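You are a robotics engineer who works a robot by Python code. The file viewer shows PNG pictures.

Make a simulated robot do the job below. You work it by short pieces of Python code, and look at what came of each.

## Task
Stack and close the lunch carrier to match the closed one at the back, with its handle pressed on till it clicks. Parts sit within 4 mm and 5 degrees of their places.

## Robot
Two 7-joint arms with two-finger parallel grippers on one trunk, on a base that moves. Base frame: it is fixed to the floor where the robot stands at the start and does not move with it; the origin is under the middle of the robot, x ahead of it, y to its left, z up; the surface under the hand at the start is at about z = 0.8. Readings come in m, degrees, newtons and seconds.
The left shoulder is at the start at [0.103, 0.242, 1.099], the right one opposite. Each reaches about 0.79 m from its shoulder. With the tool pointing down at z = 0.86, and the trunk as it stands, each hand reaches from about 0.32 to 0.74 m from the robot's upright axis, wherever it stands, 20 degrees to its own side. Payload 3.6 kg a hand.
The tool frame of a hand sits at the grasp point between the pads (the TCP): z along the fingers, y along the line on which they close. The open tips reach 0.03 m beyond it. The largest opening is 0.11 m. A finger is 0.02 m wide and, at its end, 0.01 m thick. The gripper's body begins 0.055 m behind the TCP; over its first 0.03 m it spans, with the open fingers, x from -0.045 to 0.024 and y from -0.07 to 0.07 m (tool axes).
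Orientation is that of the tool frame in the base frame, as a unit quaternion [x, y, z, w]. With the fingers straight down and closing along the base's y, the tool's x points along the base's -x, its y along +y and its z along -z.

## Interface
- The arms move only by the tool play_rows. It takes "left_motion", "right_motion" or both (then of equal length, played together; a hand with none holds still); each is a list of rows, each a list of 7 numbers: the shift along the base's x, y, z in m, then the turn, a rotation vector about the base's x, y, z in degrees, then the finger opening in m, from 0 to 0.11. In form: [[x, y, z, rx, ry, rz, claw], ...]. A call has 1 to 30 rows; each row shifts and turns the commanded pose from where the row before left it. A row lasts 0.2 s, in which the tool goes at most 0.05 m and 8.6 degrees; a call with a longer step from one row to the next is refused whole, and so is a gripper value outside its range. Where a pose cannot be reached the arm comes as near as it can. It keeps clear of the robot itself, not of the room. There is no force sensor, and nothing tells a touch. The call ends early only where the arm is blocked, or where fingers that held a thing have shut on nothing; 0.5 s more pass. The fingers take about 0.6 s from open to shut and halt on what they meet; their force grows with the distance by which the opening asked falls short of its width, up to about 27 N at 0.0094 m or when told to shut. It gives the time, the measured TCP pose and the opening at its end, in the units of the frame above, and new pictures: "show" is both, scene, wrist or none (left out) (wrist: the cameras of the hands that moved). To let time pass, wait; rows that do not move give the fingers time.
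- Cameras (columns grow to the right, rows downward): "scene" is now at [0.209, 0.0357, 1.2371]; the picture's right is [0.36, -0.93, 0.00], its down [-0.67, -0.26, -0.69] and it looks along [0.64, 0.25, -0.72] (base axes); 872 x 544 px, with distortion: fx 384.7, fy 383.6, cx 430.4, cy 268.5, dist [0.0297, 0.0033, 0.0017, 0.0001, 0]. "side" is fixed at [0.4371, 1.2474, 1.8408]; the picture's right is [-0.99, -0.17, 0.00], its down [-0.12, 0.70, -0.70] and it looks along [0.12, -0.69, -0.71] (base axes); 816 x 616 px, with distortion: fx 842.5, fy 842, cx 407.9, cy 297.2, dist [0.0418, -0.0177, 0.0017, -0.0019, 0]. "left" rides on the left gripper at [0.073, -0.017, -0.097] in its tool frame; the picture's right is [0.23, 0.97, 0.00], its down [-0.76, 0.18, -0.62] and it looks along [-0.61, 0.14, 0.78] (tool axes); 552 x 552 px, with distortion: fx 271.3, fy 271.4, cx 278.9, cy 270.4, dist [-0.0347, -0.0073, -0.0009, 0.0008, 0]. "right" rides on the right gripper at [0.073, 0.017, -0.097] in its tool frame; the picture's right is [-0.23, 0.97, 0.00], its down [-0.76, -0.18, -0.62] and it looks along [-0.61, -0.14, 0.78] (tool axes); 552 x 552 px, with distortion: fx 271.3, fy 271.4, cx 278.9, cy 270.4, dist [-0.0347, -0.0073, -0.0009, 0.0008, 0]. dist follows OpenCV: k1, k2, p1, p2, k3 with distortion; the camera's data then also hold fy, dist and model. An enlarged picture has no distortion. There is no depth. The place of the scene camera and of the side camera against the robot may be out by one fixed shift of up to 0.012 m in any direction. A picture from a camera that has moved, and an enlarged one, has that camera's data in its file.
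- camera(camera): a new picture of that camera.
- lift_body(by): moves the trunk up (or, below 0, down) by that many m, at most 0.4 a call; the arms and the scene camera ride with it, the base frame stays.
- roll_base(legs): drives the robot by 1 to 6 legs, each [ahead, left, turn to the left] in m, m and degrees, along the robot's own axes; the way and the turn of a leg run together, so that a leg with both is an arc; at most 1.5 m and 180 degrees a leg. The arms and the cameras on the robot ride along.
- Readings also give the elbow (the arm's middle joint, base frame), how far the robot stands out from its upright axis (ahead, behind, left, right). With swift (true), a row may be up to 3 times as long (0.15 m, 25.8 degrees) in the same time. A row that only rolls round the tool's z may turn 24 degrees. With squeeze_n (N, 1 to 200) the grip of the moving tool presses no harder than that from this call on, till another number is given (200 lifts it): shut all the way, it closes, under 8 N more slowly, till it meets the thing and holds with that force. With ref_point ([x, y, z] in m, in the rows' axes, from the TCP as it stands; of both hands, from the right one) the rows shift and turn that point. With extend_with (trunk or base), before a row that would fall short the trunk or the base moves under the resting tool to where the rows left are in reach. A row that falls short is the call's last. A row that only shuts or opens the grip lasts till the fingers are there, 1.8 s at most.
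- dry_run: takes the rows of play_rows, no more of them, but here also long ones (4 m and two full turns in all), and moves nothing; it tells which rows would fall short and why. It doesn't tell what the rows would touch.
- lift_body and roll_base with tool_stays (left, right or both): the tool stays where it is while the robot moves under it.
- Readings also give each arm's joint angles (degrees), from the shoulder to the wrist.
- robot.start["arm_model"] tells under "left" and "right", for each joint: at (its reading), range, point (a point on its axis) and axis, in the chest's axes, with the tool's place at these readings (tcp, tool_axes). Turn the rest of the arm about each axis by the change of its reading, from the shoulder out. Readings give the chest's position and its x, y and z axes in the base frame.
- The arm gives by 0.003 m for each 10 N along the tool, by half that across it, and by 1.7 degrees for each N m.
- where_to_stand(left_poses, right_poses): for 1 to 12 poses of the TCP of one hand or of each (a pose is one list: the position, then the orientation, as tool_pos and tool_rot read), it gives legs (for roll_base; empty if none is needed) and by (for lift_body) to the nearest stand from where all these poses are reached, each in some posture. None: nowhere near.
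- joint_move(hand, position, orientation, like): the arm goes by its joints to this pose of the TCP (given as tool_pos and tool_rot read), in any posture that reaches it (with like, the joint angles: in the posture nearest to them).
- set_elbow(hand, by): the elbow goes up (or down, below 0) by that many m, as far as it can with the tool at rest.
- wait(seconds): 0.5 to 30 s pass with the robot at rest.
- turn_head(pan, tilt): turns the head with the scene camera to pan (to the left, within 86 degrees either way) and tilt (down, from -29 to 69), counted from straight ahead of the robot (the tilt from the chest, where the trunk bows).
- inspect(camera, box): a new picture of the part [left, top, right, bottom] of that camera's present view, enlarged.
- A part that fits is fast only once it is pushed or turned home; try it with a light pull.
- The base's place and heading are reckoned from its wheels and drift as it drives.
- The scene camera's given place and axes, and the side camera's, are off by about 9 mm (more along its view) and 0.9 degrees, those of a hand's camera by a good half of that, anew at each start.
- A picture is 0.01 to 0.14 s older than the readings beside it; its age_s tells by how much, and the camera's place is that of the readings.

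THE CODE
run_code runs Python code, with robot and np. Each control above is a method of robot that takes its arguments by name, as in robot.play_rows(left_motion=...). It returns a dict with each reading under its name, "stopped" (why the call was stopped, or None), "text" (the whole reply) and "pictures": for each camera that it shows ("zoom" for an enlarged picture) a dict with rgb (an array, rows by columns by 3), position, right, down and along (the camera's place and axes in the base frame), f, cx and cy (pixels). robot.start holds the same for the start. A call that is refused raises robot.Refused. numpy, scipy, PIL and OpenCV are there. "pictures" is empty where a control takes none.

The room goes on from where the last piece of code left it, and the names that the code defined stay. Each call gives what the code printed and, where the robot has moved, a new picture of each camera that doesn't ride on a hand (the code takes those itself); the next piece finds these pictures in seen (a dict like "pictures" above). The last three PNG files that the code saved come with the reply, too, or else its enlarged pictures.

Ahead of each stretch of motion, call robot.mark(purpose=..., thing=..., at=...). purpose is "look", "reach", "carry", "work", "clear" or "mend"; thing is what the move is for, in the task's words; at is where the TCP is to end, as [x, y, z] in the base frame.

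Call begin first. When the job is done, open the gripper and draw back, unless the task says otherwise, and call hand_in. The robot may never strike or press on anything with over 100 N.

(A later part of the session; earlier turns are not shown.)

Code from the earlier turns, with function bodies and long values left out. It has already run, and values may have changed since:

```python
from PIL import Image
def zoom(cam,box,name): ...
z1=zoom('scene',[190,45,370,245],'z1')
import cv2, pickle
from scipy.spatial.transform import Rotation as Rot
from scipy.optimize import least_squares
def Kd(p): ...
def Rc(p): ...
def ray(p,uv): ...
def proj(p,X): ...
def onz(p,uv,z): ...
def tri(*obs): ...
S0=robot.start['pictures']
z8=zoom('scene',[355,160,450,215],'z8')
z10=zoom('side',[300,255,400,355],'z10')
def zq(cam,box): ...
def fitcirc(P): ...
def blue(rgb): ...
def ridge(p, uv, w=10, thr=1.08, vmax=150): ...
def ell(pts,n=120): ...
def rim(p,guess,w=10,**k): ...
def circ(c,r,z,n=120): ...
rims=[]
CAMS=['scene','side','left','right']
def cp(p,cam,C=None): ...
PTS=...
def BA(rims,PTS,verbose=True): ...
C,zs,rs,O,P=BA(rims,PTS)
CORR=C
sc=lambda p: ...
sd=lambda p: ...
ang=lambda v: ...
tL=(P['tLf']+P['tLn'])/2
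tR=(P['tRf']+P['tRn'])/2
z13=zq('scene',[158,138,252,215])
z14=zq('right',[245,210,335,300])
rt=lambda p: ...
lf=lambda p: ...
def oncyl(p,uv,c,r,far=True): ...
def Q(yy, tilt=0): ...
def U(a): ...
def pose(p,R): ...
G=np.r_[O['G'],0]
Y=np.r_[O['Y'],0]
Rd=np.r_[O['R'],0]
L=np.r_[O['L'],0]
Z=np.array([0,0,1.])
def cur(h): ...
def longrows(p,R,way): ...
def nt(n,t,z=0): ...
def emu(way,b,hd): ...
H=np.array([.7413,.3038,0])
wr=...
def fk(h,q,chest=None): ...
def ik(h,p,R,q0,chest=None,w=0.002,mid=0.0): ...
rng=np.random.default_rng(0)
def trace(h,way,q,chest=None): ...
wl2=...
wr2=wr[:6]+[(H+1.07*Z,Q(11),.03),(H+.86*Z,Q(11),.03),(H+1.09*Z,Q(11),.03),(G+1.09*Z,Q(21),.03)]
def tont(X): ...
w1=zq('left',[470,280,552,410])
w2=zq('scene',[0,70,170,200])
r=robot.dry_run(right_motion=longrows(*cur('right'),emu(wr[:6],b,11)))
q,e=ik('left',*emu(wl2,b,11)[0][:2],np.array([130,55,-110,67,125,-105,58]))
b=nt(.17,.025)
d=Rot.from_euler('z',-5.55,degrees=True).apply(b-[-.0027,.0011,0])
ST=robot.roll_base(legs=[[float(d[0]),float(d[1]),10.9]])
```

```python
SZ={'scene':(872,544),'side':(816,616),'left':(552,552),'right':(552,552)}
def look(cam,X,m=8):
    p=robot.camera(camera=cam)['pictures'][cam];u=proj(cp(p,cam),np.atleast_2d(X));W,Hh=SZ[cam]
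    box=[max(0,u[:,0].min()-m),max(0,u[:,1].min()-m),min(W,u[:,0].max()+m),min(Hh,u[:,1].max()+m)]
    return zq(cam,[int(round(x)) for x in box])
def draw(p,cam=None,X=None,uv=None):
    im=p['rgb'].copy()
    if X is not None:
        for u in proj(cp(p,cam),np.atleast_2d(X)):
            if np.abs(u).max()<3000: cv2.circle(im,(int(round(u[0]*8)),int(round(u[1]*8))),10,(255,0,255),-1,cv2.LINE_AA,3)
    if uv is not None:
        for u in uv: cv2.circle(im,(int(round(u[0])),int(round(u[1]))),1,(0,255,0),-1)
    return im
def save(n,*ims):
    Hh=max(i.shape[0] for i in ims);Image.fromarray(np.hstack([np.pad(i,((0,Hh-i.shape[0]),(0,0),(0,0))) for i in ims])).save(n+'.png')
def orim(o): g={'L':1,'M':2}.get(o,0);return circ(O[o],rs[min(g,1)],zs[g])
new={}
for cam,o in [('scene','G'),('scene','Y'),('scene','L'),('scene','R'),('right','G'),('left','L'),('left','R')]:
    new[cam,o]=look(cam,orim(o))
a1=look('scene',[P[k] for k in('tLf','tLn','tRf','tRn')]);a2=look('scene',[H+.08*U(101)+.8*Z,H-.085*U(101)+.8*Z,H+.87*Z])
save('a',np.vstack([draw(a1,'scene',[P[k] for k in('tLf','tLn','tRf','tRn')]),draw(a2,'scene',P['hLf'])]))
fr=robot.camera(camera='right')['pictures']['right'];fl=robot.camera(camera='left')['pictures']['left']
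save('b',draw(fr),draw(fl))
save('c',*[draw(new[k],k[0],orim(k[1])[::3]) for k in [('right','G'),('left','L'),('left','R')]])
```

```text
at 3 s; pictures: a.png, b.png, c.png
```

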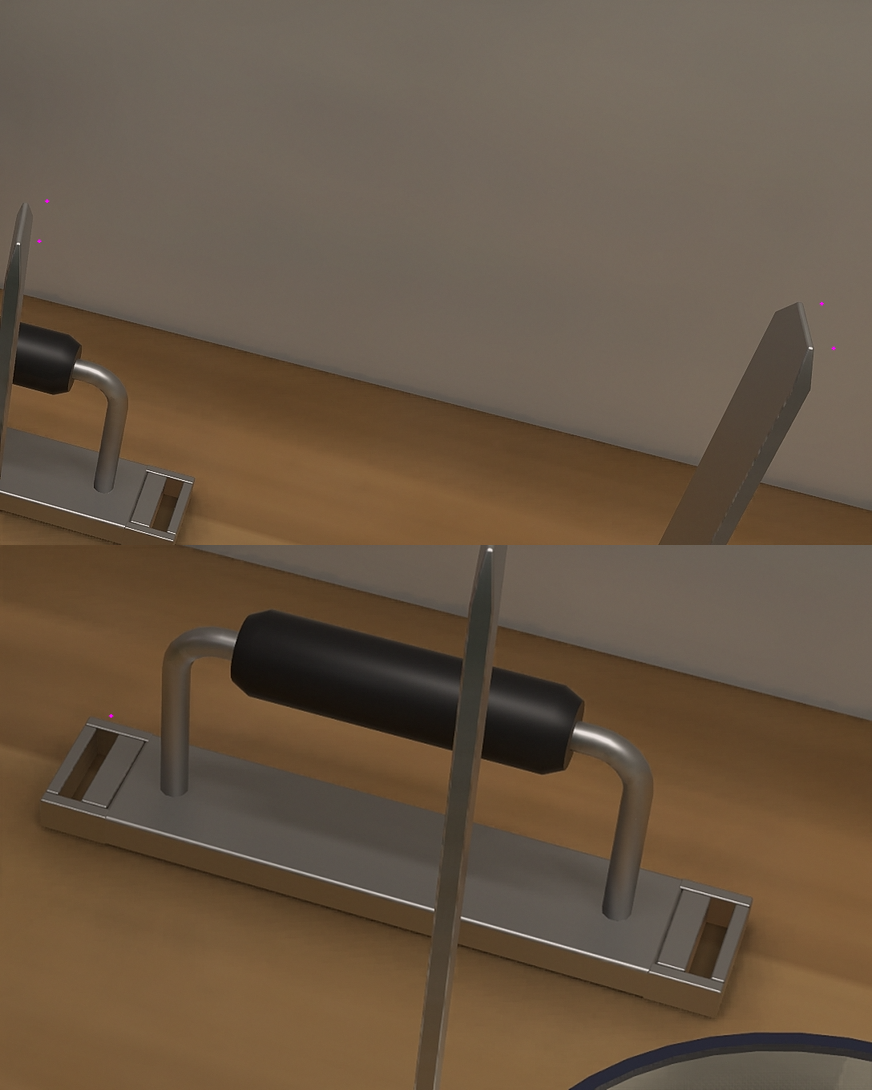

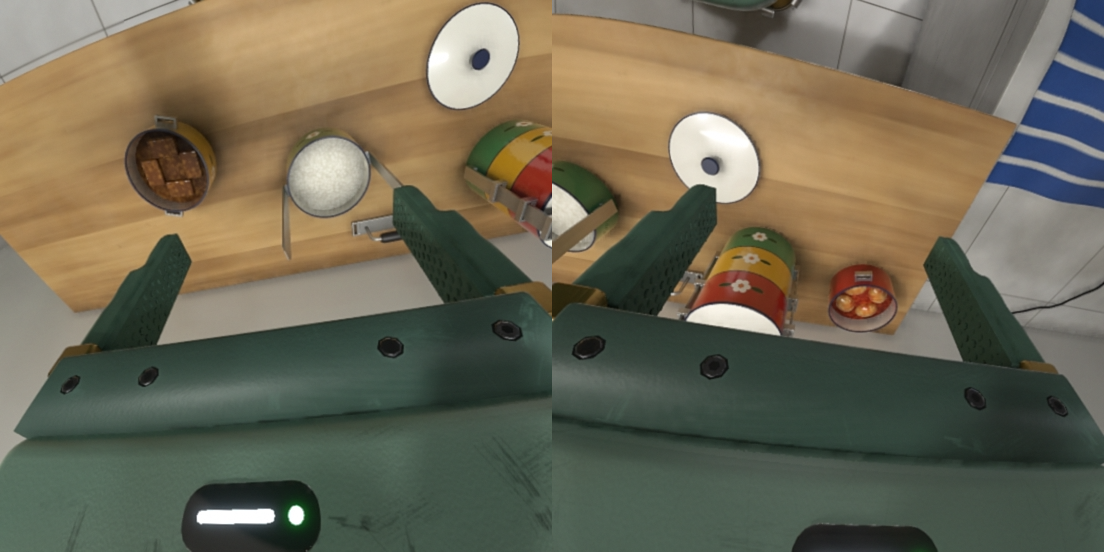

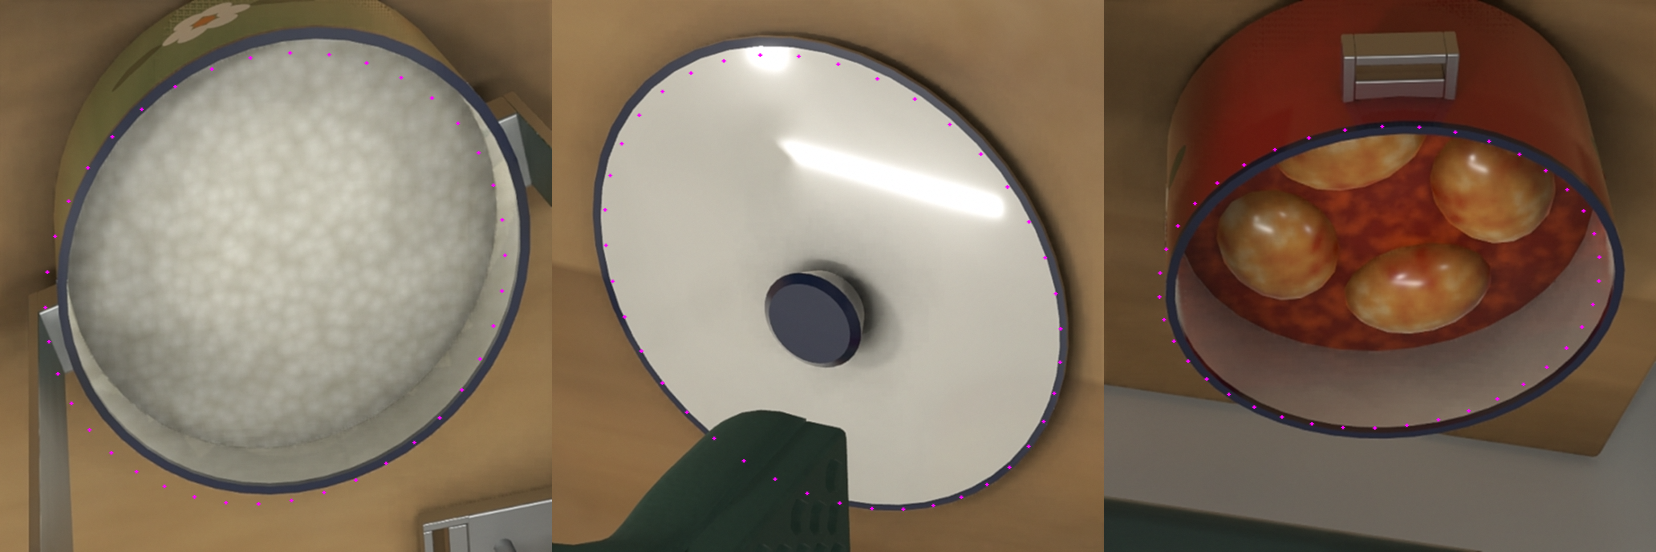

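```python
print(seen['side']['position'],seen['side']['along'])
for cam,o,p,q in rims:
    if cam!='side': p['ep']=0
for cam,n,p,u in PTS:
    if cam!='side': p['ep']=0
for p in (z13,z14,z1): p['ep']=0
def cp(p,cam,C=None):
    C=C or CORR;c=C[cam];R=p.get('_R')
    if R is None: R=p['_R']=Rc(p)
    R2=R@cv2.Rodrigues(c[3:])[0];pos=p['position']+R@c[:3]
    if p.get('ep',1)==0 and 'ep' in C:
        e=C['ep'];E=cv2.Rodrigues(np.array([0,0,e[2]]))[0];pos=E@pos+[e[0],e[1],0];R2=E@R2
    q=dict(p);q.pop('_R');q['position']=pos;q['right'],q['down'],q['along']=R2.T
    return q
def autorim(p,cam,X,w=None,thr=1.04):
    pc=cp(p,cam);uv=proj(pc,X);pxmm=p['f']/((X.mean(0)-pc['position'])@pc['along'])/1000
    q=ridge(p,uv,w or max(8,9*pxmm),thr=thr)
    best=None
    for k in range(300):
        try:e=ell(q[rng.choice(len(q),7,replace=False)],1200)
        except Exception: continue
        from scipy.spatial import cKDTree
        if not np.isfinite(e).all(): continue
        d=cKDTree(e).query(q)[0];m=d<1.6
        if best is None or m.sum()>best.sum(): best=m
    return rim(p,q[best],w=max(5,3.5*pxmm),thr=thr)
new['right','Y']=look('right',orim('Y'));new['right','L']=look('right',orim('L'));new['scene','M']=look('scene',orim('M'))
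ims=[];add=[]
for (cam,o),p in new.items():
    try:q=autorim(p,cam,orim(o))
    except Exception as e: print('fail',cam,o);continue
    print(cam,o,len(q));add.append((cam,o,p,q));ims.append(cv2.resize(draw(p,uv=q),(400,330),interpolation=cv2.INTER_AREA))
ims+=[ims[0]*0]*5
save('a',np.vstack([np.hstack(ims[i:i+4]) for i in (0,4,8)]))
PTS2=PTS+[('scene','tLf',a1,(25,203)),('scene','tLn',a1,(18,243.5)),('scene','tRf',a1,(799,303)),('scene','tRn',a1,(811,348)),('scene','hLf',a2,(90,173)),('scene','hLn',a2,(41,254)),('scene','hLn',z8,(85,351)),('scene','hRf',a2,(752,353)),('scene','hRf',z8,(810,356)),('scene','hRn',a2,(723,445)),('side','hRn',z10,(302,172)),('left','knob',new['left','L'],(259,322))]
def BA(rims,PTS,verbose=True,zsig=None):
    objs=sorted({o for _,o,_,_ in rims});names=sorted({n for _,n,_,_ in PTS})
    grp=lambda o:{'L':1,'M':2}.get(o,0)
    keyf=lambda cam,p:(cam,)+tuple(np.round(p['position'],3))
    views=sorted({keyf(c,p) for c,_,p,_ in rims+PTS if c!='side'})
    x0=[np.zeros(24),[0.86,0.807,0.975,0.0586,0.06],np.zeros(3)]
    for o in objs:
        cam,_,p,q=[r for r in rims if r[1]==o][0];x0.append(fitcirc(onz(p,q,x0[1][grp(o)]))[0])
    for n in names: x0.append(tri(*[(p,u) for _,m,p,u in PTS if m==n])[0])
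    x0.append(np.zeros(6*len(views)));x0=np.concatenate(x0)
    def un(x):
        C={c:x[6*i:6*i+6] for i,c in enumerate(CAMS)};C['ep']=x[29:32]
        O={o:x[32+2*i:34+2*i] for i,o in enumerate(objs)};k=32+2*len(objs)
        P={n:x[k+3*i:k+3*i+3] for i,n in enumerate(names)}
        return C,x[24:27],x[27:29],O,P
    loc=lambda p,q:np.atleast_2d(ray(p,np.atleast_2d(q))[1])@Rc(p)
    lr=[loc(p,q) for _,_,p,q in rims];lp=[loc(p,u)[0] for _,_,p,u in PTS]
    def res(x,show=False):
        C,zs,rs,O,P=un(x);out=[C['ep']/[.004,.004,.005]];V=x[-6*len(views):].reshape(-1,6);out.append((V/[.0004,.0004,.0004,.001,.001,.001]).ravel());cache={}
        def cam_(cam,p):
            k=keyf(cam,p)
            if k not in cache:
                C2=dict(C)
                if cam!='side': C2[cam]=C[cam]+V[views.index(k)]
                q=cp(p,cam,C2);cache[k]=(q['position'],np.array([q['right'],q['down'],q['along']]))
            return cache[k]
        for c in CAMS:
            s=1 if c in('scene','side') else .55
            out.append(C[c]/(s*np.array([.005,.005,.007,.009,.009,.009])))
        for (cam,o,p,q),l in zip(rims,lr):
            a,R=cam_(cam,p);v=l@R;X=a+v*((zs[grp(o)]-a[2])/v[:,2])[:,None];e=np.linalg.norm(X[:,:2]-O[o],axis=1)-rs[min(grp(o),1)]
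            out.append(e/0.0003/np.sqrt(len(q)/8))
            if show: print(cam,o,'%.2f'%(1e3*np.sqrt((e**2).mean())),end='; ')
        for (cam,n,p,u),l in zip(PTS,lp):
            a,R=cam_(cam,p);e=np.cross(P[n]-a,l@R);out.append(e/0.0004)
            if show: print(cam,n,'%.2f'%(1e3*np.linalg.norm(e)),end='; ')
        for g in (['tLf','tLn','tRf','tRn'],['mLn','mRn','mRf'],['hLf','hLn','hRf','hRn']):
            z=np.array([P[n][2] for n in g]);out.append((z-z.mean())/0.0003)
        out.append((np.mean([P[n][:2] for n in ['tLf','tLn','tRf','tRn']],0)-O['G'])/0.0003)
        if show: print('\nview devs',np.abs(V).max(0))
        return np.concatenate(out)
    s=least_squares(res,x0,x_scale=0.001)
    if verbose:
        res(s.x,True);sg=un(np.sqrt(np.diag(np.linalg.inv(s.jac.T@s.jac))));print('sigma z',sg[1],sg[3])
        C,zs,rs,O,P=un(s.x)
        for d in (C,O,P):
            for k,v in d.items():print(k,v)
        print(zs,rs)
    return un(s.x)
rims2=rims+add
C,zs,rs,O,P=BA(rims2,PTS2);CORR=C
```

```text
[0.4371 1.2474 1.8408] [ 0.1193 -0.6945 -0.7096]
scene G 120
scene Y 74
scene L 120
scene R 67
right G 120
left L 108
left R 120
right Y 120
right L 120
scene M 51
scene G 0.20; side G 0.19; side Y 0.16; scene Y 0.19; side R 0.15; right Y 0.21; scene L 0.11; side L 0.05; side M 0.15; scene G 0.07; scene Y 0.17; scene L 0.10; scene R 0.18; right G 0.09; left L 0.08; left R 0.15; right Y 0.11; right L 0.06; scene M 0.21; scene tLf 0.01; scene tLn 0.03; scene tRf 0.04; scene tRn 0.08; side tRf 0.07; side tRn 0.17; side tLf 0.08; side tLn 0.07; scene hLf 0.16; side hLf 0.37; scene mLn 0.31; side mLn 0.19; scene mRn 0.42; side mRn 0.43; scene mRf 0.11; side mRf 0.10; scene knob 0.20; side knob 0.41; left knob 0.50; scene tLf 0.05; scene tLn 0.06; scene tRf 0.02;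 scene tRn 0.03; scene hLf 0.17; scene hLn 0.21; scene hLn 0.24; scene hRf 0.08; scene hRf 0.08; scene hRn 0.57; side hRn 0.50; left knob 0.18; 
view devs [0.0003 0.0004 0.0001 0.0012 0.0009 0.0006]
sigma z [0.003  0.0032 0.0026] {'G': array([0.0024, 0.0021]), 'L': array([0.0021, 0.0018]), 'M': array([0.0023, 0.002 ]), 'R': array([0.0024, 0.0025]), 'Y': array([0.0026, 0.0028])}
scene [ 0.0007  0.0004 -0.0013  0.0031 -0.0055 -0.0063]
side [ 0.0065  0.      0.0016 -0.0016  0.0006  0.0072]
left [ 0.0004  0.0024  0.005  -0.0036 -0.0013  0.0009]
right [-0.0012 -0.0005 -0.0023  0.0028 -0.0061 -0.0028]
ep [-0.0015  0.0013  0.0034]
G [0.6376 0.1755]
L [0.4983 0.3629]
M [0.6306 0.4611]
R [0.6272 0.6508]
Y [ 0.6189 -0.054 ]
hLf [0.7356 0.3786 0.8147]
hLn [0.7097 0.3735 0.8149]
hRf [0.7638 0.237  0.8148]
hRn [0.737  0.2316 0.8149]
knob [0.4981 0.3629 0.8342]
mLn [0.6032 0.529  1.0071]
mRf [0.6578 0.393  1.0069]
mRn [0.6311 0.3873 1.0069]
tLf [0.6189 0.24   1.016 ]
tLn [0.6081 0.2358 1.016 ]
tRf [0.6668 0.1153 1.0161]
tRn [0.6563 0.111  1.0159]
[0.8668 0.8145 0.9781] [0.058  0.0594]
at 3 s; pictures: a.png
```

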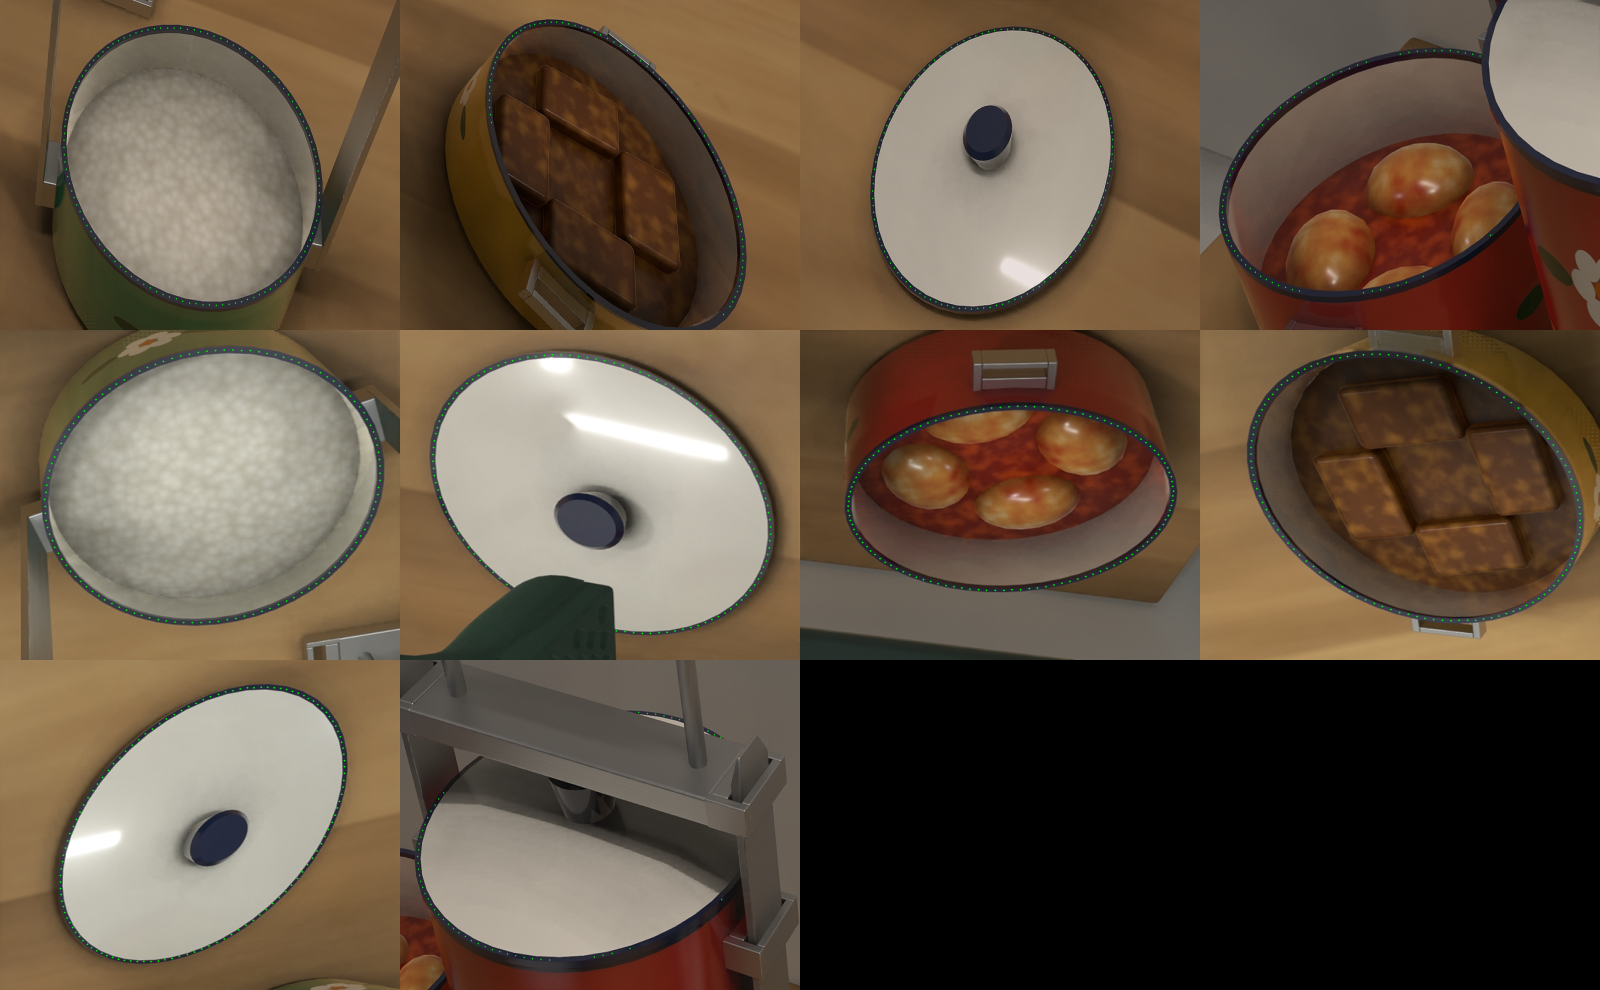

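```python
def fpts(h,s,dz=(0.03,0.02,0.0)):
    p,R=cur(h);w=ST[h+'_width']/2
    return p+R.apply([[x,s*y,z] for x in(-.01,.01) for y in (w,w+.01) for z in dz])
FZ={}
for h in('right','left'):
    for s in(-1,1): FZ[h,s]=look(h,fpts(h,s),m=12)
    save('f'+h,*[draw(FZ[h,s],h,fpts(h,s)) for s in(-1,1)])
FZ['sc','r']=look('scene',fpts('right',1),m=15);FZ['sc','l']=look('scene',fpts('left',-1),m=15)
save('fs',draw(FZ['sc','r'],'scene',fpts('right',1)),draw(FZ['sc','l'],'scene',fpts('left',-1)))
ST1=ST
```

```text
at 3 s; pictures: fright.png, fleft.png, fs.png
```

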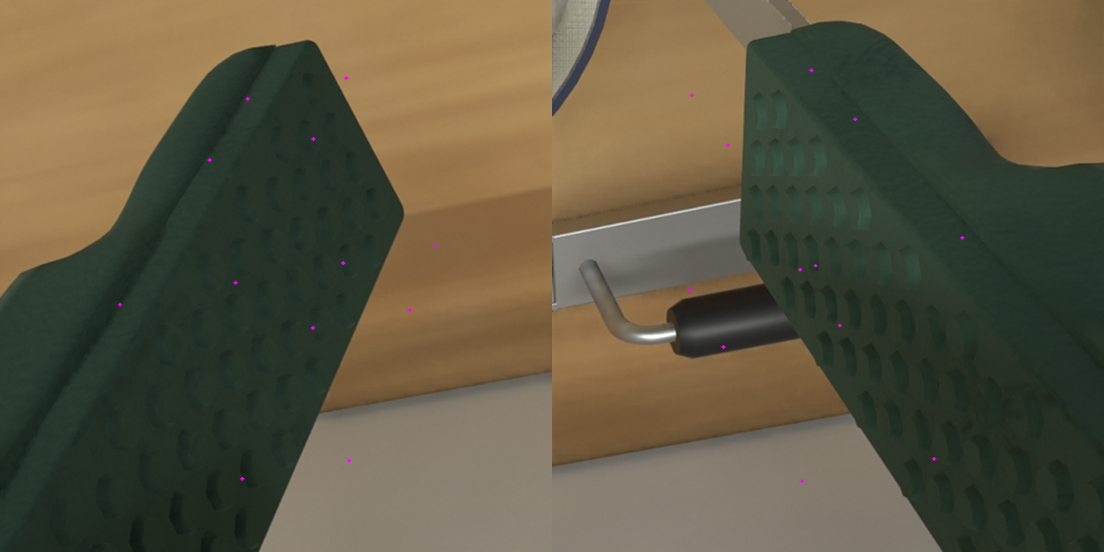

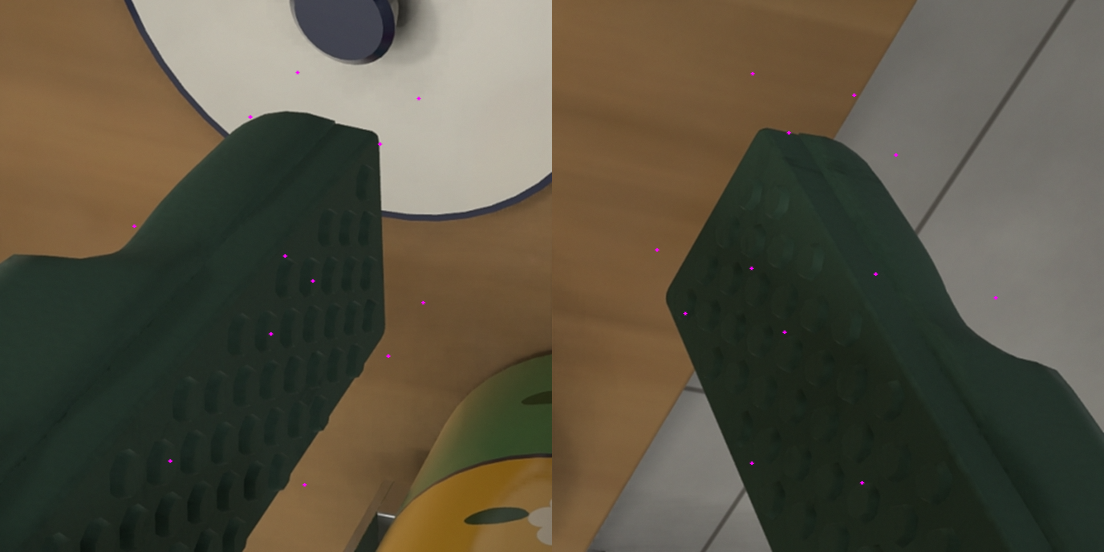

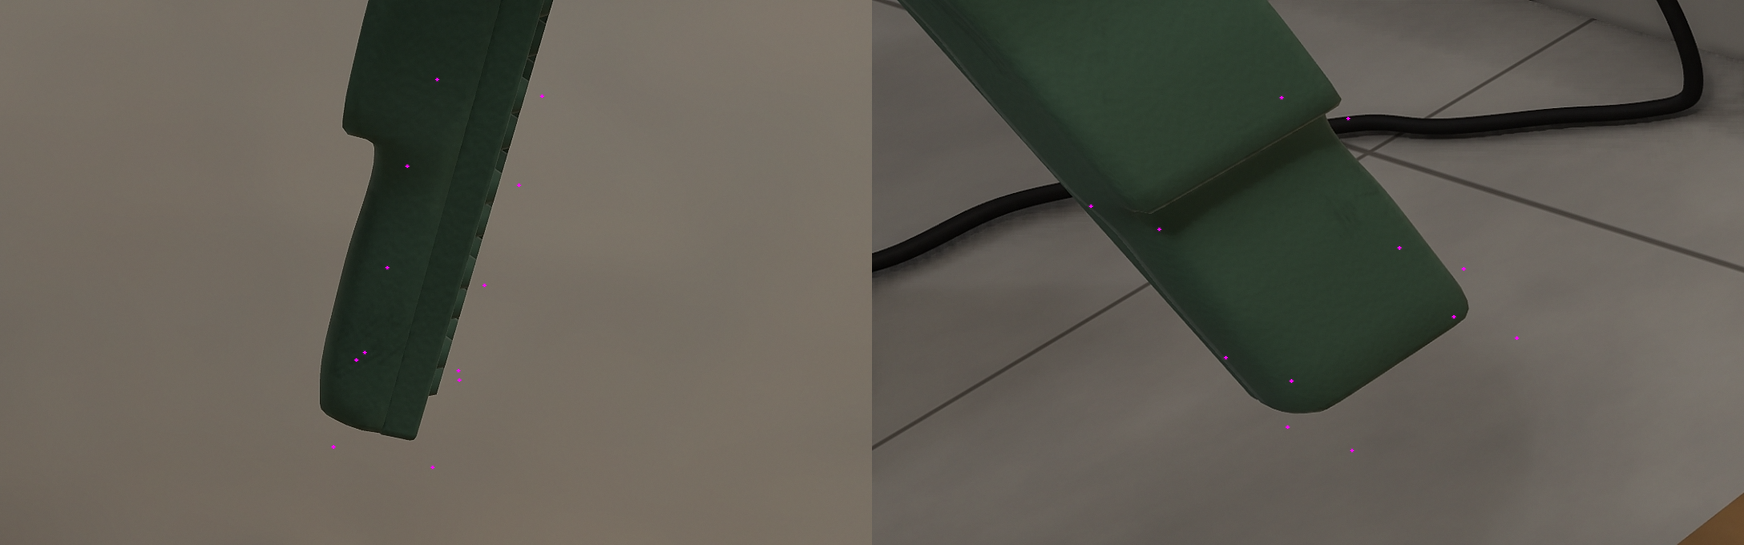

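```python
def tp(h,st=None):
    st=st or ST;return (np.array(st[h+'_tool_pos']),Rot.from_quat(st[h+'_tool_rot']).as_matrix(),st[h+'_width'])
TP=[('right',FZ['right',-1],(313,40),tp('right'),1,-1),('right',FZ['right',-1],(405,213),tp('right'),-1,-1),
('right',FZ['right',1],(195,42),tp('right'),1,1),('right',FZ['right',1],(188,246),tp('right'),-1,1),
('left',FZ['left',-1],(378,132),tp('left'),1,-1),('left',FZ['left',-1],(385,333),tp('left'),-1,-1),
('left',FZ['left',1],(209,127),tp('left'),1,1),('left',FZ['left',1],(113,298),tp('left'),-1,1),
('scene',FZ['sc','r'],(415,440),tp('right'),1,1)]
def BA(rims,PTS,TP,verbose=True):
    objs=sorted({o for _,o,_,_ in rims});names=sorted({n for _,n,_,_ in PTS})
    grp=lambda o:{'L':1,'M':2}.get(o,0)
    keyf=lambda cam,p:(cam,)+tuple(np.round(p['position'],3))
    views=sorted({keyf(c,p) for c,_,p,_ in rims+PTS if c!='side'}|{keyf(t[0],t[1]) for t in TP if t[0]!='side'})
    x0=[np.zeros(24),[0.86,0.807,0.975,0.0586,0.06],np.zeros(3),[.01,.0005,.03]]
    for o in objs:
        cam,_,p,q=[r for r in rims if r[1]==o][0];x0.append(fitcirc(onz(p,q,x0[1][grp(o)]))[0])
    for n in names: x0.append(tri(*[(p,u) for _,m,p,u in PTS if m==n])[0])
    x0.append(np.zeros(6*len(views)));x0=np.concatenate(x0)
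    def un(x):
        C={c:x[6*i:6*i+6] for i,c in enumerate(CAMS)};C['ep']=x[29:32];C['pad']=x[32:35]
        O={o:x[35+2*i:37+2*i] for i,o in enumerate(objs)};k=35+2*len(objs)
        P={n:x[k+3*i:k+3*i+3] for i,n in enumerate(names)}
        return C,x[24:27],x[27:29],O,P
    loc=lambda p,q:np.atleast_2d(ray(p,np.atleast_2d(q))[1])@Rc(p)
    lr=[loc(p,q) for _,_,p,q in rims];lp=[loc(p,u)[0] for _,_,p,u in PTS];lt=[loc(t[1],t[2])[0] for t in TP]
    def res(x,show=False):
        C,zs,rs,O,P=un(x);out=[C['ep']/[.004,.004,.005],(C['pad']-[.01,.0005,.0297])/[.001,.0005,.0007]];V=x[-6*len(views):].reshape(-1,6);out.append((V/[.0004,.0004,.0004,.001,.001,.001]).ravel());cache={}
        def cam_(cam,p):
            k=keyf(cam,p)
            if k not in cache:
                C2=dict(C)
                if cam!='side': C2[cam]=C[cam]+V[views.index(k)]
                q=cp(p,cam,C2);cache[k]=(q['position'],np.array([q['right'],q['down'],q['along']]))
            return cache[k]
        for c in CAMS:
            s=1 if c in('scene','side') else .55
            out.append(C[c]/(s*np.array([.005,.005,.007,.009,.009,.009])))
        for (cam,o,p,q),l in zip(rims,lr):
            a,R=cam_(cam,p);v=l@R;X=a+v*((zs[grp(o)]-a[2])/v[:,2])[:,None];e=np.linalg.norm(X[:,:2]-O[o],axis=1)-rs[min(grp(o),1)]
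            out.append(e/0.0003/np.sqrt(len(q)/8))
            if show: print(cam,o,'%.2f'%(1e3*np.sqrt((e**2).mean())),end='; ')
        for (cam,n,p,u),l in zip(PTS,lp):
            a,R=cam_(cam,p);e=np.cross(P[n]-a,l@R);out.append(e/0.0004)
            if show and np.linalg.norm(e)>.0005: print(cam,n,'%.2f'%(1e3*np.linalg.norm(e)),end='; ')
        for (cam,p,u,(tpos,tR,w),sx,sy),l in zip(TP,lt):
            a,R=cam_(cam,p);pd=C['pad'];e=np.cross(tpos+tR@[sx*pd[0],sy*(w/2+pd[1]),pd[2]]-a,l@R);out.append(e/(0.0003 if cam in('left','right') else .0006))
            if show: print(cam,'pad','%.2f'%(1e3*np.linalg.norm(e)),end='; ')
        for g in (['tLf','tLn','tRf','tRn'],['mLn','mRn','mRf'],['hLf','hLn','hRf','hRn']):
            z=np.array([P[n][2] for n in g]);out.append((z-z.mean())/0.0003)
        out.append((np.mean([P[n][:2] for n in ['tLf','tLn','tRf','tRn']],0)-O['G'])/0.0003)
        if show: print('\nview devs',np.abs(V).max(0))
        return np.concatenate(out)
    s=least_squares(res,x0,x_scale=0.001)
    if verbose:
        res(s.x,True);sg=un(np.sqrt(np.diag(np.linalg.inv(s.jac.T@s.jac))));print('sigma z',sg[1],sg[3])
        C,zs,rs,O,P=un(s.x)
        for d in (C,O,P):
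            for k,v in d.items():print(k,v)
        print(zs,rs)
    return un(s.x)
C,zs,rs,O,P=BA(rims2,PTS2,TP);CORR=C
```

```text
scene G 0.20; side G 0.18; side Y 0.16; scene Y 0.19; side R 0.16; right Y 0.25; scene L 0.11; side L 0.05; side M 0.15; scene G 0.08; scene Y 0.18; scene L 0.11; scene R 0.17; right G 0.15; left L 0.09; left R 0.20; right Y 0.12; right L 0.08; scene M 0.21; left knob 0.51; scene hRn 0.59; side hRn 0.51; right pad 0.27; right pad 0.18; right pad 0.29; right pad 0.34; left pad 0.14; left pad 0.19; left pad 0.21; left pad 0.12; scene pad 0.22; 
view devs [0.0003 0.0004 0.0002 0.0011 0.0009 0.0007]
sigma z [0.0012 0.0013 0.0011] {'G': array([0.0008, 0.0004]), 'L': array([0.0006, 0.0005]), 'M': array([0.0008, 0.0007]), 'R': array([0.0008, 0.001 ]), 'Y': array([0.0009, 0.0006])}
scene [ 0.0049  0.0017  0.0024  0.0027 -0.0118 -0.0127]
side [ 0.0111  0.0045 -0.0041 -0.0017 -0.0054  0.0003]
left [ 0.0007 -0.0014  0.0081 -0.0062  0.0022 -0.0071]
right [-0.0019  0.0027  0.0041  0.0067 -0.002  -0.0101]
ep [-0.0013 -0.0002  0.0034]
pad [0.0097 0.001  0.0294]
G [0.6427 0.1757]
L [0.5006 0.3632]
M [0.6331 0.4634]
R [0.6278 0.6544]
Y [ 0.626  -0.0558]
hLf [0.7396 0.3812 0.8077]
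hLn [0.7135 0.3758 0.8079]
hRf [0.7692 0.2388 0.8078]
hRn [0.7423 0.2331 0.8079]
knob [0.5004 0.3632 0.8274]
mLn [0.6049 0.5316 1.0016]
mRf [0.6611 0.395  1.0014]
mRn [0.6343 0.3891 1.0015]
tLf [0.6234 0.2405 1.0106]
tLn [0.6125 0.2362 1.0106]
tRf [0.6728 0.1153 1.0106]
tRn [0.6622 0.1108 1.0105]
[0.8602 0.8076 0.9724] [0.0584 0.0598]
at 3 s; pictures: none, as the robot has not moved
```

```python
from scipy.interpolate import BSpline
def path(h,way,v=0.04,wv=7.0,w0=None,nmin=2):
    # smooth B-spline from the present pose, steered by way points (p,R,width); ends at the last
    p0,R0=cur(h);w0=ST[h+'_width'] if w0 is None else w0
    c=np.array([np.r_[p0,0,0,0,w0]]+[np.r_[p,(R*R0.inv()).as_rotvec(degrees=True),w] for p,R,w in way])
    k=min(2,len(c)-1);kn=np.r_[[0]*k,np.linspace(0,1,len(c)-k+1),[1]*k]
    d=BSpline(kn,c,k)(np.linspace(0,1,800));dd=np.diff(d,axis=0)
    s=np.r_[0,np.cumsum(np.maximum(np.linalg.norm(dd[:,:3],axis=1)/v,np.linalg.norm(dd[:,3:6],axis=1)/wv)+1e-9)]
    n=nmin
    while True:
        i=np.arange(n);sp=np.minimum(1,np.minimum(i+.6,n-1-i+.5)/2.0)
        if sp.sum()>=s[-1]: break
        n+=1
    u=np.cumsum(sp)/sp.sum()*s[-1];D=np.array([np.interp(u,s,d[:,j]) for j in range(7)]).T
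    return longrows(p0,R0,[(x[:3],Rot.from_rotvec(x[3:6],degrees=True)*R0,float(np.clip(x[6],0,.11))) for x in D])
def play(h,rows,**k):
    global ST
    ST=robot.play_rows(**{h+'_motion':rows},**k)
    print('rows',len(rows),'stopped',ST['stopped'],'t',ST['time_s'],{k:ST[h+'_'+k] for k in('tool_pos','tool_rot','width','joint angles','elbow')})
    if ST['stopped'] or 'short' in ST['text']: print(ST['text'])
fl3=lambda p:[float(x) for x in p]
def upd():
    global G,Y,Rd,L,H,tL,tR,aG,aH
    G,Y,Rd,L=[np.r_[O[k],0] for k in 'GYRL'];tL=(P['tLf']+P['tLn'])/2;tR=(P['tRf']+P['tRn'])/2;aG=ang(tL-tR)
    H=np.mean([P[k] for k in('hLf','hLn','hRf','hRn')],0)*[1,1,0];aH=ang(P['hLf']+P['hLn']-P['hRf']-P['hRn'])
upd()
X=onz(rt(z14),[(320,86),(216,87),(319,487),(232,489)],.85);aY=ang(X[2:].mean(0)-X[:2].mean(0));print(aY,X.mean(0),aG,aH)
gY=Y+.0578*U(aY-90)+.873*Z;RY=Q(aY+90)
rows=path('right',[(gY+[-.005,.01,.2],RY,.03),(gY+.04*Z,RY,.02)])
print(robot.dry_run(right_motion=rows)['text'])
robot.mark(purpose='reach',thing='yellow pot of the lunch carrier',at=fl3(gY))
play('right',rows)
n1=look('right',orim('Y'));n2=look('right',np.vstack([fpts('right',1),fpts('right',-1)]),m=15);n3=look('side',np.vstack([orim('Y'),fpts('right',1)]));n4=look('scene',np.vstack([fpts('right',1),fpts('right',-1)]),m=30)
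FP=np.vstack([fpts('right',1,(.0294,)),fpts('right',-1,(.0294,))])
save('a',draw(n1,'right',orim('Y')[::3]),draw(n2,'right',FP));save('b',draw(n3,'side',FP),draw(n4,'scene',FP))
```

```text
-10.315982191034347 [ 0.6268 -0.0561  0.85  ] 111.57931567782497 101.59289114149348
every row is in reach
rows 11 stopped None t 5.4 {'tool_pos': [0.615, -0.1115, 0.9144], 'tool_rot': [0.088, 0.996, -0.002, -0.003], 'width': 0.0204, 'joint angles': [122.1, 61.0, -110.3, 129.8, -115.1, 98.0, -121.9], 'elbow': [0.5299, -0.384, 1.1455]}
at 6 s; pictures: scene, side, a.png, b.png
```

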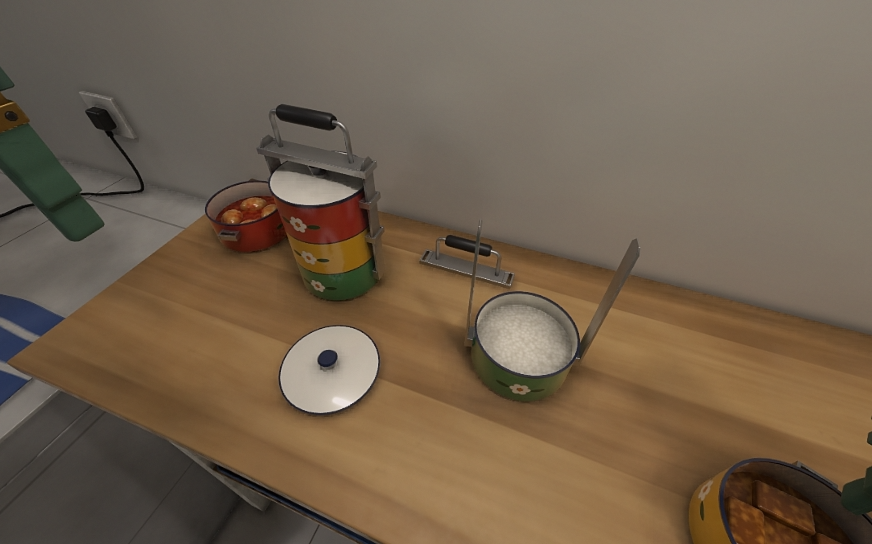

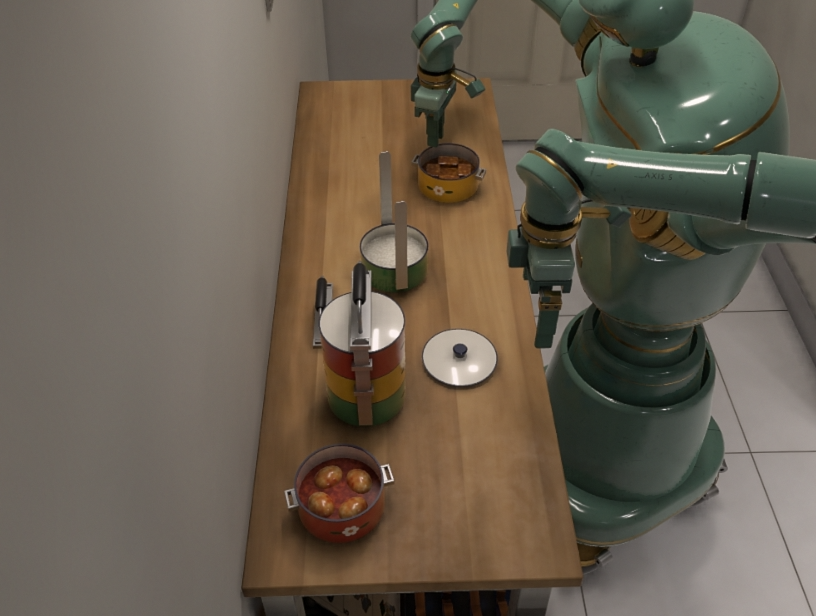

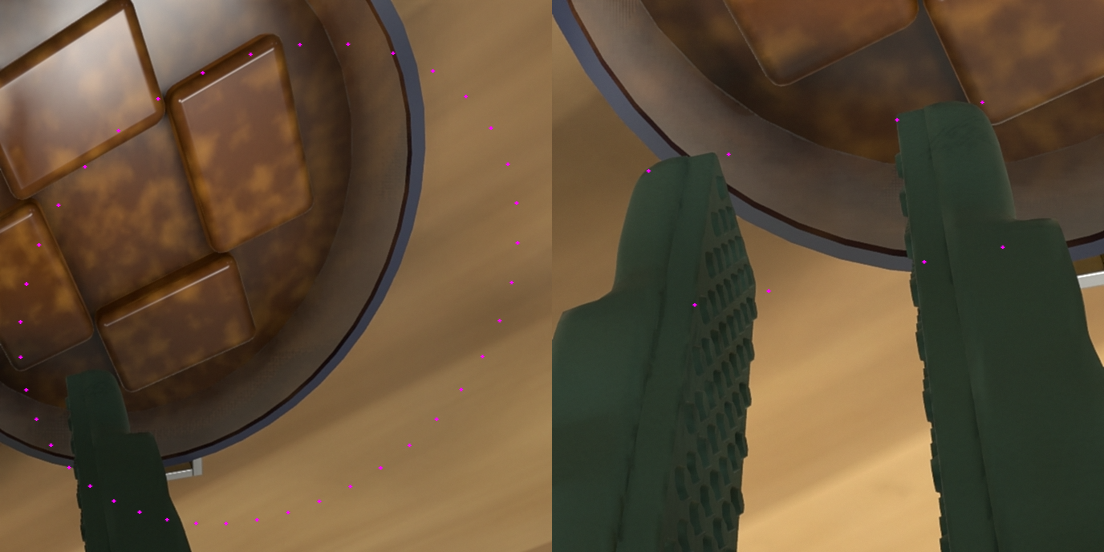

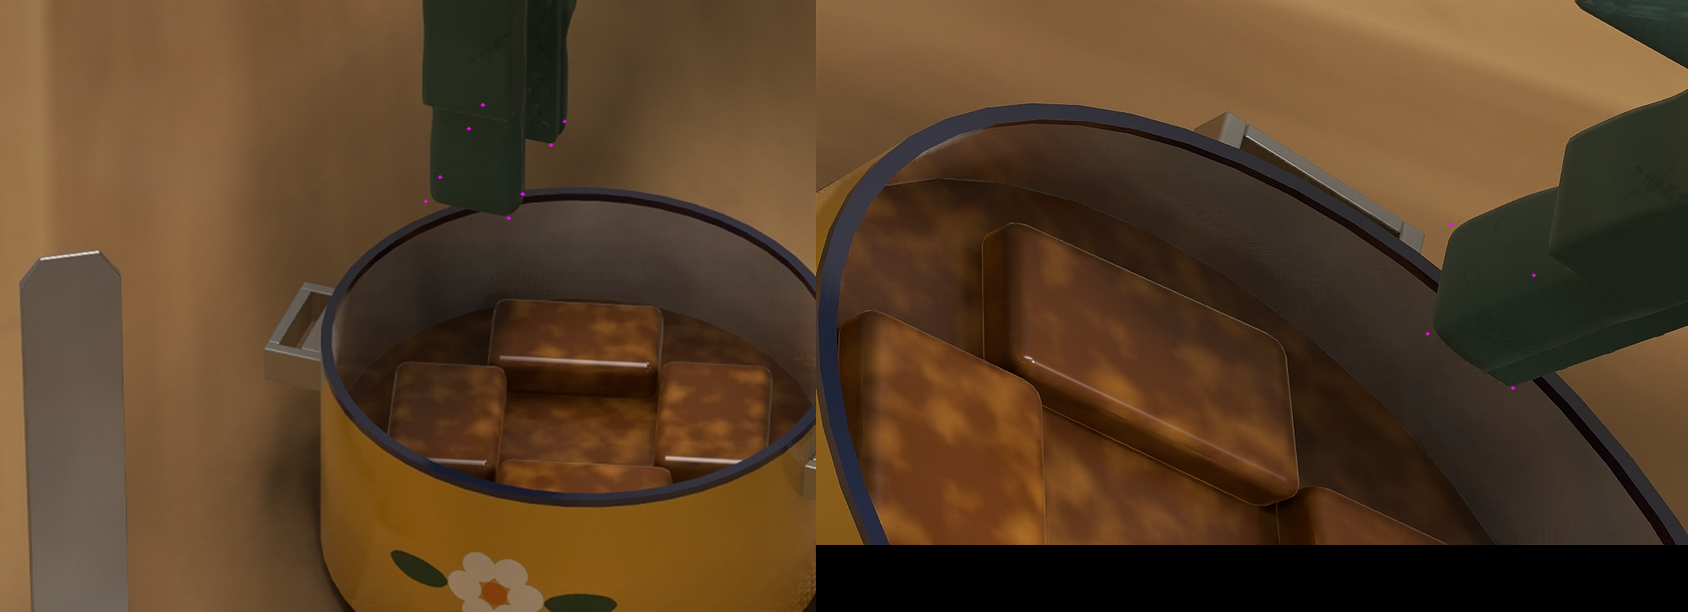

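```python
c0=onz(sd(seen['side']),(448,161),zs[0]);print(c0)
def meas(cam,c,z,r,m=8,ext=None,thr=1.04,w=None):
    X=circ(c,r,z);p=look(cam,X if ext is None else circ(c,ext,z-.01),m);q=autorim(p,cam,X,w=w,thr=thr);cc,rr=fitcirc(onz(cp(p,cam),q,z));print(cam,len(q),cc,round(rr,4));return p,q,cc
m1,q1,c1=meas('side',c0,zs[0],rs[0],ext=.075)
m2=robot.camera(camera='right')['pictures']['right'];q2=autorim(m2,'right',circ(c1,rs[0],zs[0]));print(len(q2),fitcirc(onz(rt(m2),q2,zs[0])))
m3,q3,c3=meas('scene',c1,zs[0],rs[0])
def slots(c,a,z,tilt=None):
    pts=np.array([[s*(.067+dx),dy,0] for s in(1,-1) for dx,dy in[(-.0027,-.0107),(-.0027,.0107),(.0027,.0107),(.0027,-.0107),(.0057,.0135),(.0057,-.0135)]])
    return np.r_[c[:2],z]+Rot.from_euler('z',a,degrees=True).apply(pts)
m4=look('right',slots(c1,aY,.85))
save('a',draw(m1,'side',slots(c1,aY,.8503),q1),draw(m4,'right',slots(c1,aY,.8503)))
for o in 'GRL':
    g=1 if o=='L' else 0;print(o,O[o]);meas('side',O[o],zs[g],rs[g])
```

```text
[ 0.5842 -0.0847  0.8602]
side 100 [ 0.558  -0.1012] 0.0585
44 (array([ 0.557 , -0.1011]), np.float64(0.0587390330901966))
scene 31 [ 0.5584 -0.1012] 0.0586
G [0.6427 0.1757]
side 105 [0.6427 0.1755] 0.0585
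R [0.6278 0.6544]
side 111 [0.6279 0.6544] 0.0586
L [0.5006 0.3632]
side 120 [0.5007 0.3633] 0.0598
at 6 s; pictures: a.png
```

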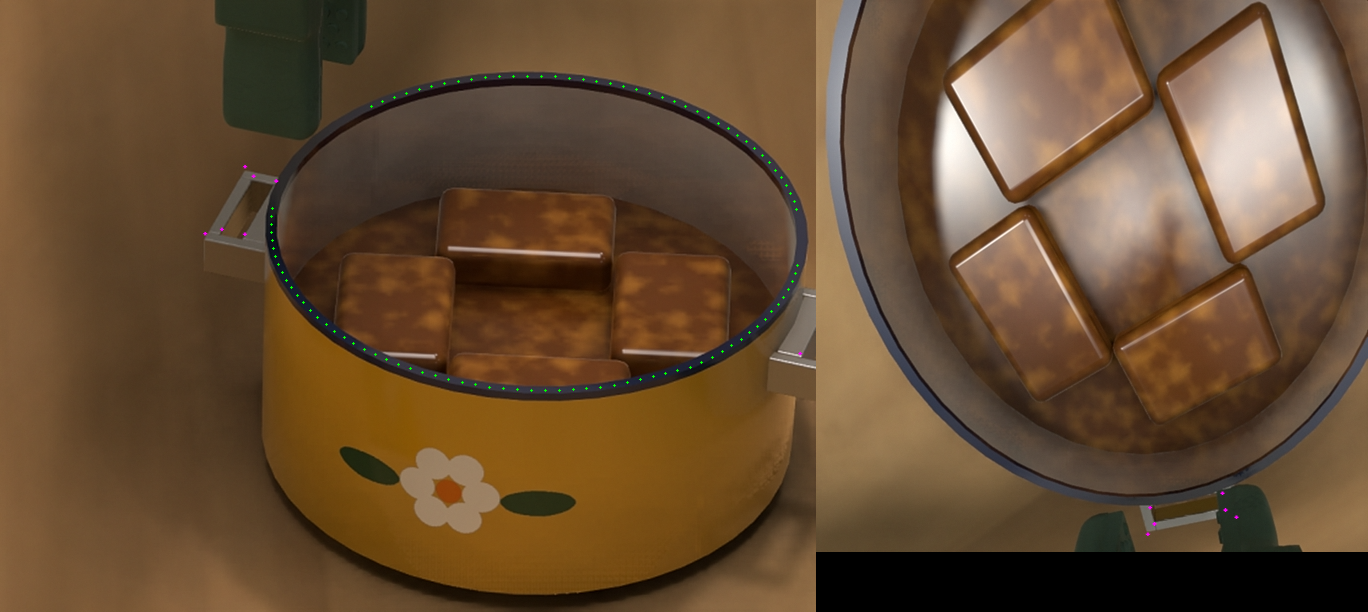

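```python
Y=np.r_[(c1+c3)/2-[.0003,0],0]
m5=look('side',slots(Y,aY,.85),m=5);save('a',draw(m5,'side',slots(Y,-11.3,.8503)))
gY=Y+.0578*U(-11.3-90)+.873*Z;RY=Q(-11.3+90)
print(robot.dry_run(right_motion=longrows(*cur('right'),[(gY+.04*Z,RY,.02),(gY,RY,.02),(gY+.15*Z,RY,.02),(G+.058*U(201)+1.07*Z,Q(21.6),.02),(G+.058*U(201)+.92*Z,Q(21.6),.02)]))['text'])
```

```text
right hand would fall short: row 1, 2, 3 (row 1: joint 4 at its end (1 is at the shoulder); short by 0.01 m and 0.0 degrees; another posture of the arm reaches the last pose; with extend_with the robot looks for a place from which the rows are in reach)
at 6 s; pictures: scene, side, a.png
```

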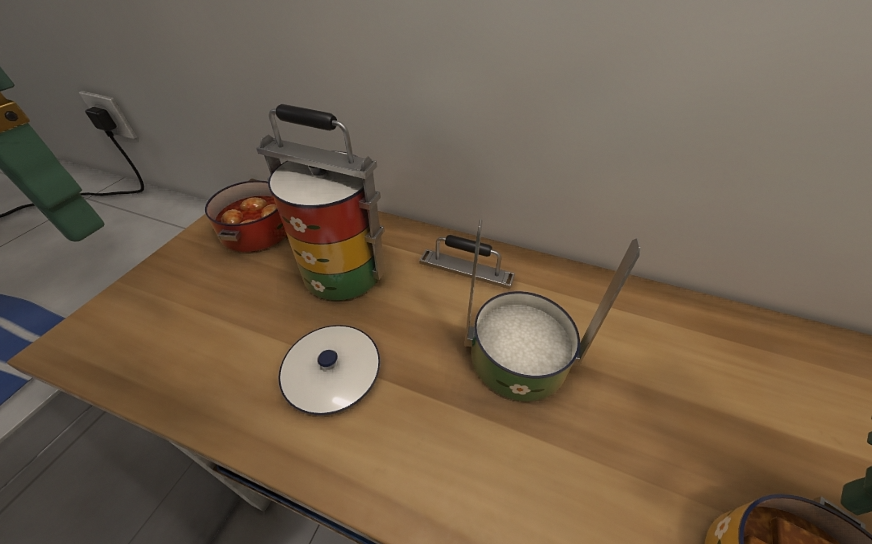

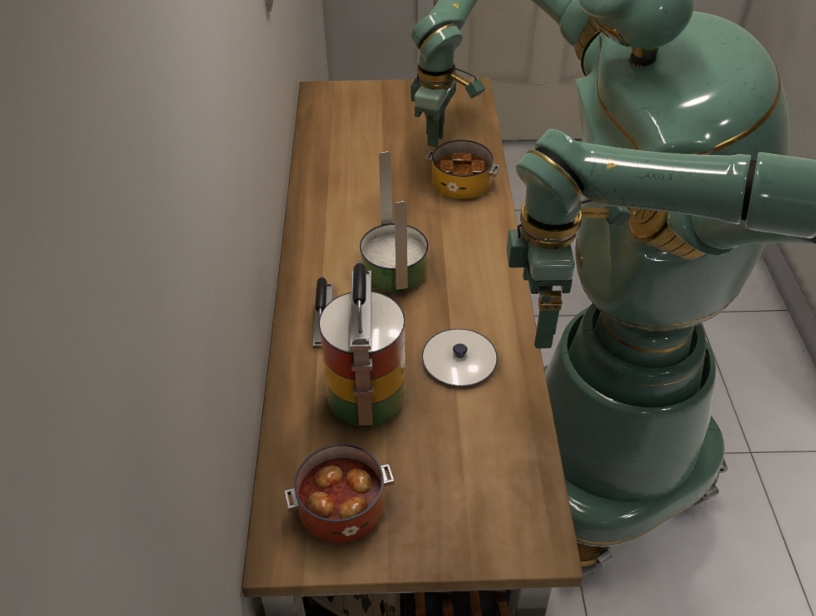

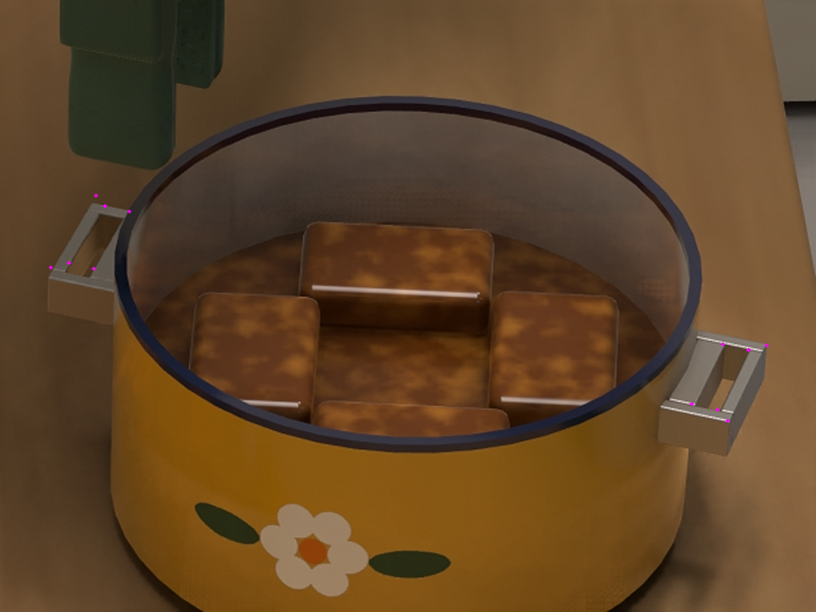

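```python
X=onz(sd(m5),[(728,423),(766,345),(48,277),(93,205)],.8503);aY=ang(X[2:].mean(0)-X[:2].mean(0));print(aY,X.mean(0),np.linalg.norm(X[2:].mean(0)-X[:2].mean(0)))
gY=Y+.0578*U(aY+90)+.873*Z;RY=Q(aY+90)
way=[(gY+.04*Z,RY,.02),(gY,RY,.02),(gY+.15*Z,RY,.02),(G+.058*U(21.6)+1.11*Z,Q(21.6),.02),(G+.058*U(21.6)+.92*Z,Q(21.6),.02),(G+.058*U(21.6)+1.08*Z,Q(21.6),.02)]
print(robot.dry_run(right_motion=longrows(*cur('right'),way))['text'])
trace('right',way,np.array(ST['right_joint angles']))
```

```text
-10.100413368959645 [ 0.5578 -0.0992  0.8503] 0.14489326722204782
every row is in reach
[ 0.568  -0.0443  0.913 ] [ 117.   48. -104.  135. -116.   97. -103.] 0.0 elbow [ 0.5724 -0.3307  1.1452]
[ 0.568  -0.0443  0.873 ] [ 111.   48. -106.  135. -122.   94. -101.] 0.0 elbow [ 0.5774 -0.328   1.1202]
[ 0.568  -0.0443  1.023 ] [ 128.   48.  -92.  131. -103.  112. -113.] 0.0 elbow [ 0.5573 -0.333   1.1935]
[0.6967 0.197  1.11  ] [ 131.   -5.  -97.   52. -105.  124.  -86.] 0.0 elbow [ 0.5712 -0.0566  1.2387]
[0.6967 0.197  0.92  ] [ 110.    1.  -98.   69. -113.  102.  -65.] 0.0 elbow [ 0.6123 -0.0791  1.1308]
[0.6967 0.197  1.08  ] [ 128.   -3.  -97.   58. -105.  119.  -80.] 0.0 elbow [ 0.5813 -0.0646  1.2247]
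at 6 s; pictures: scene, side
```

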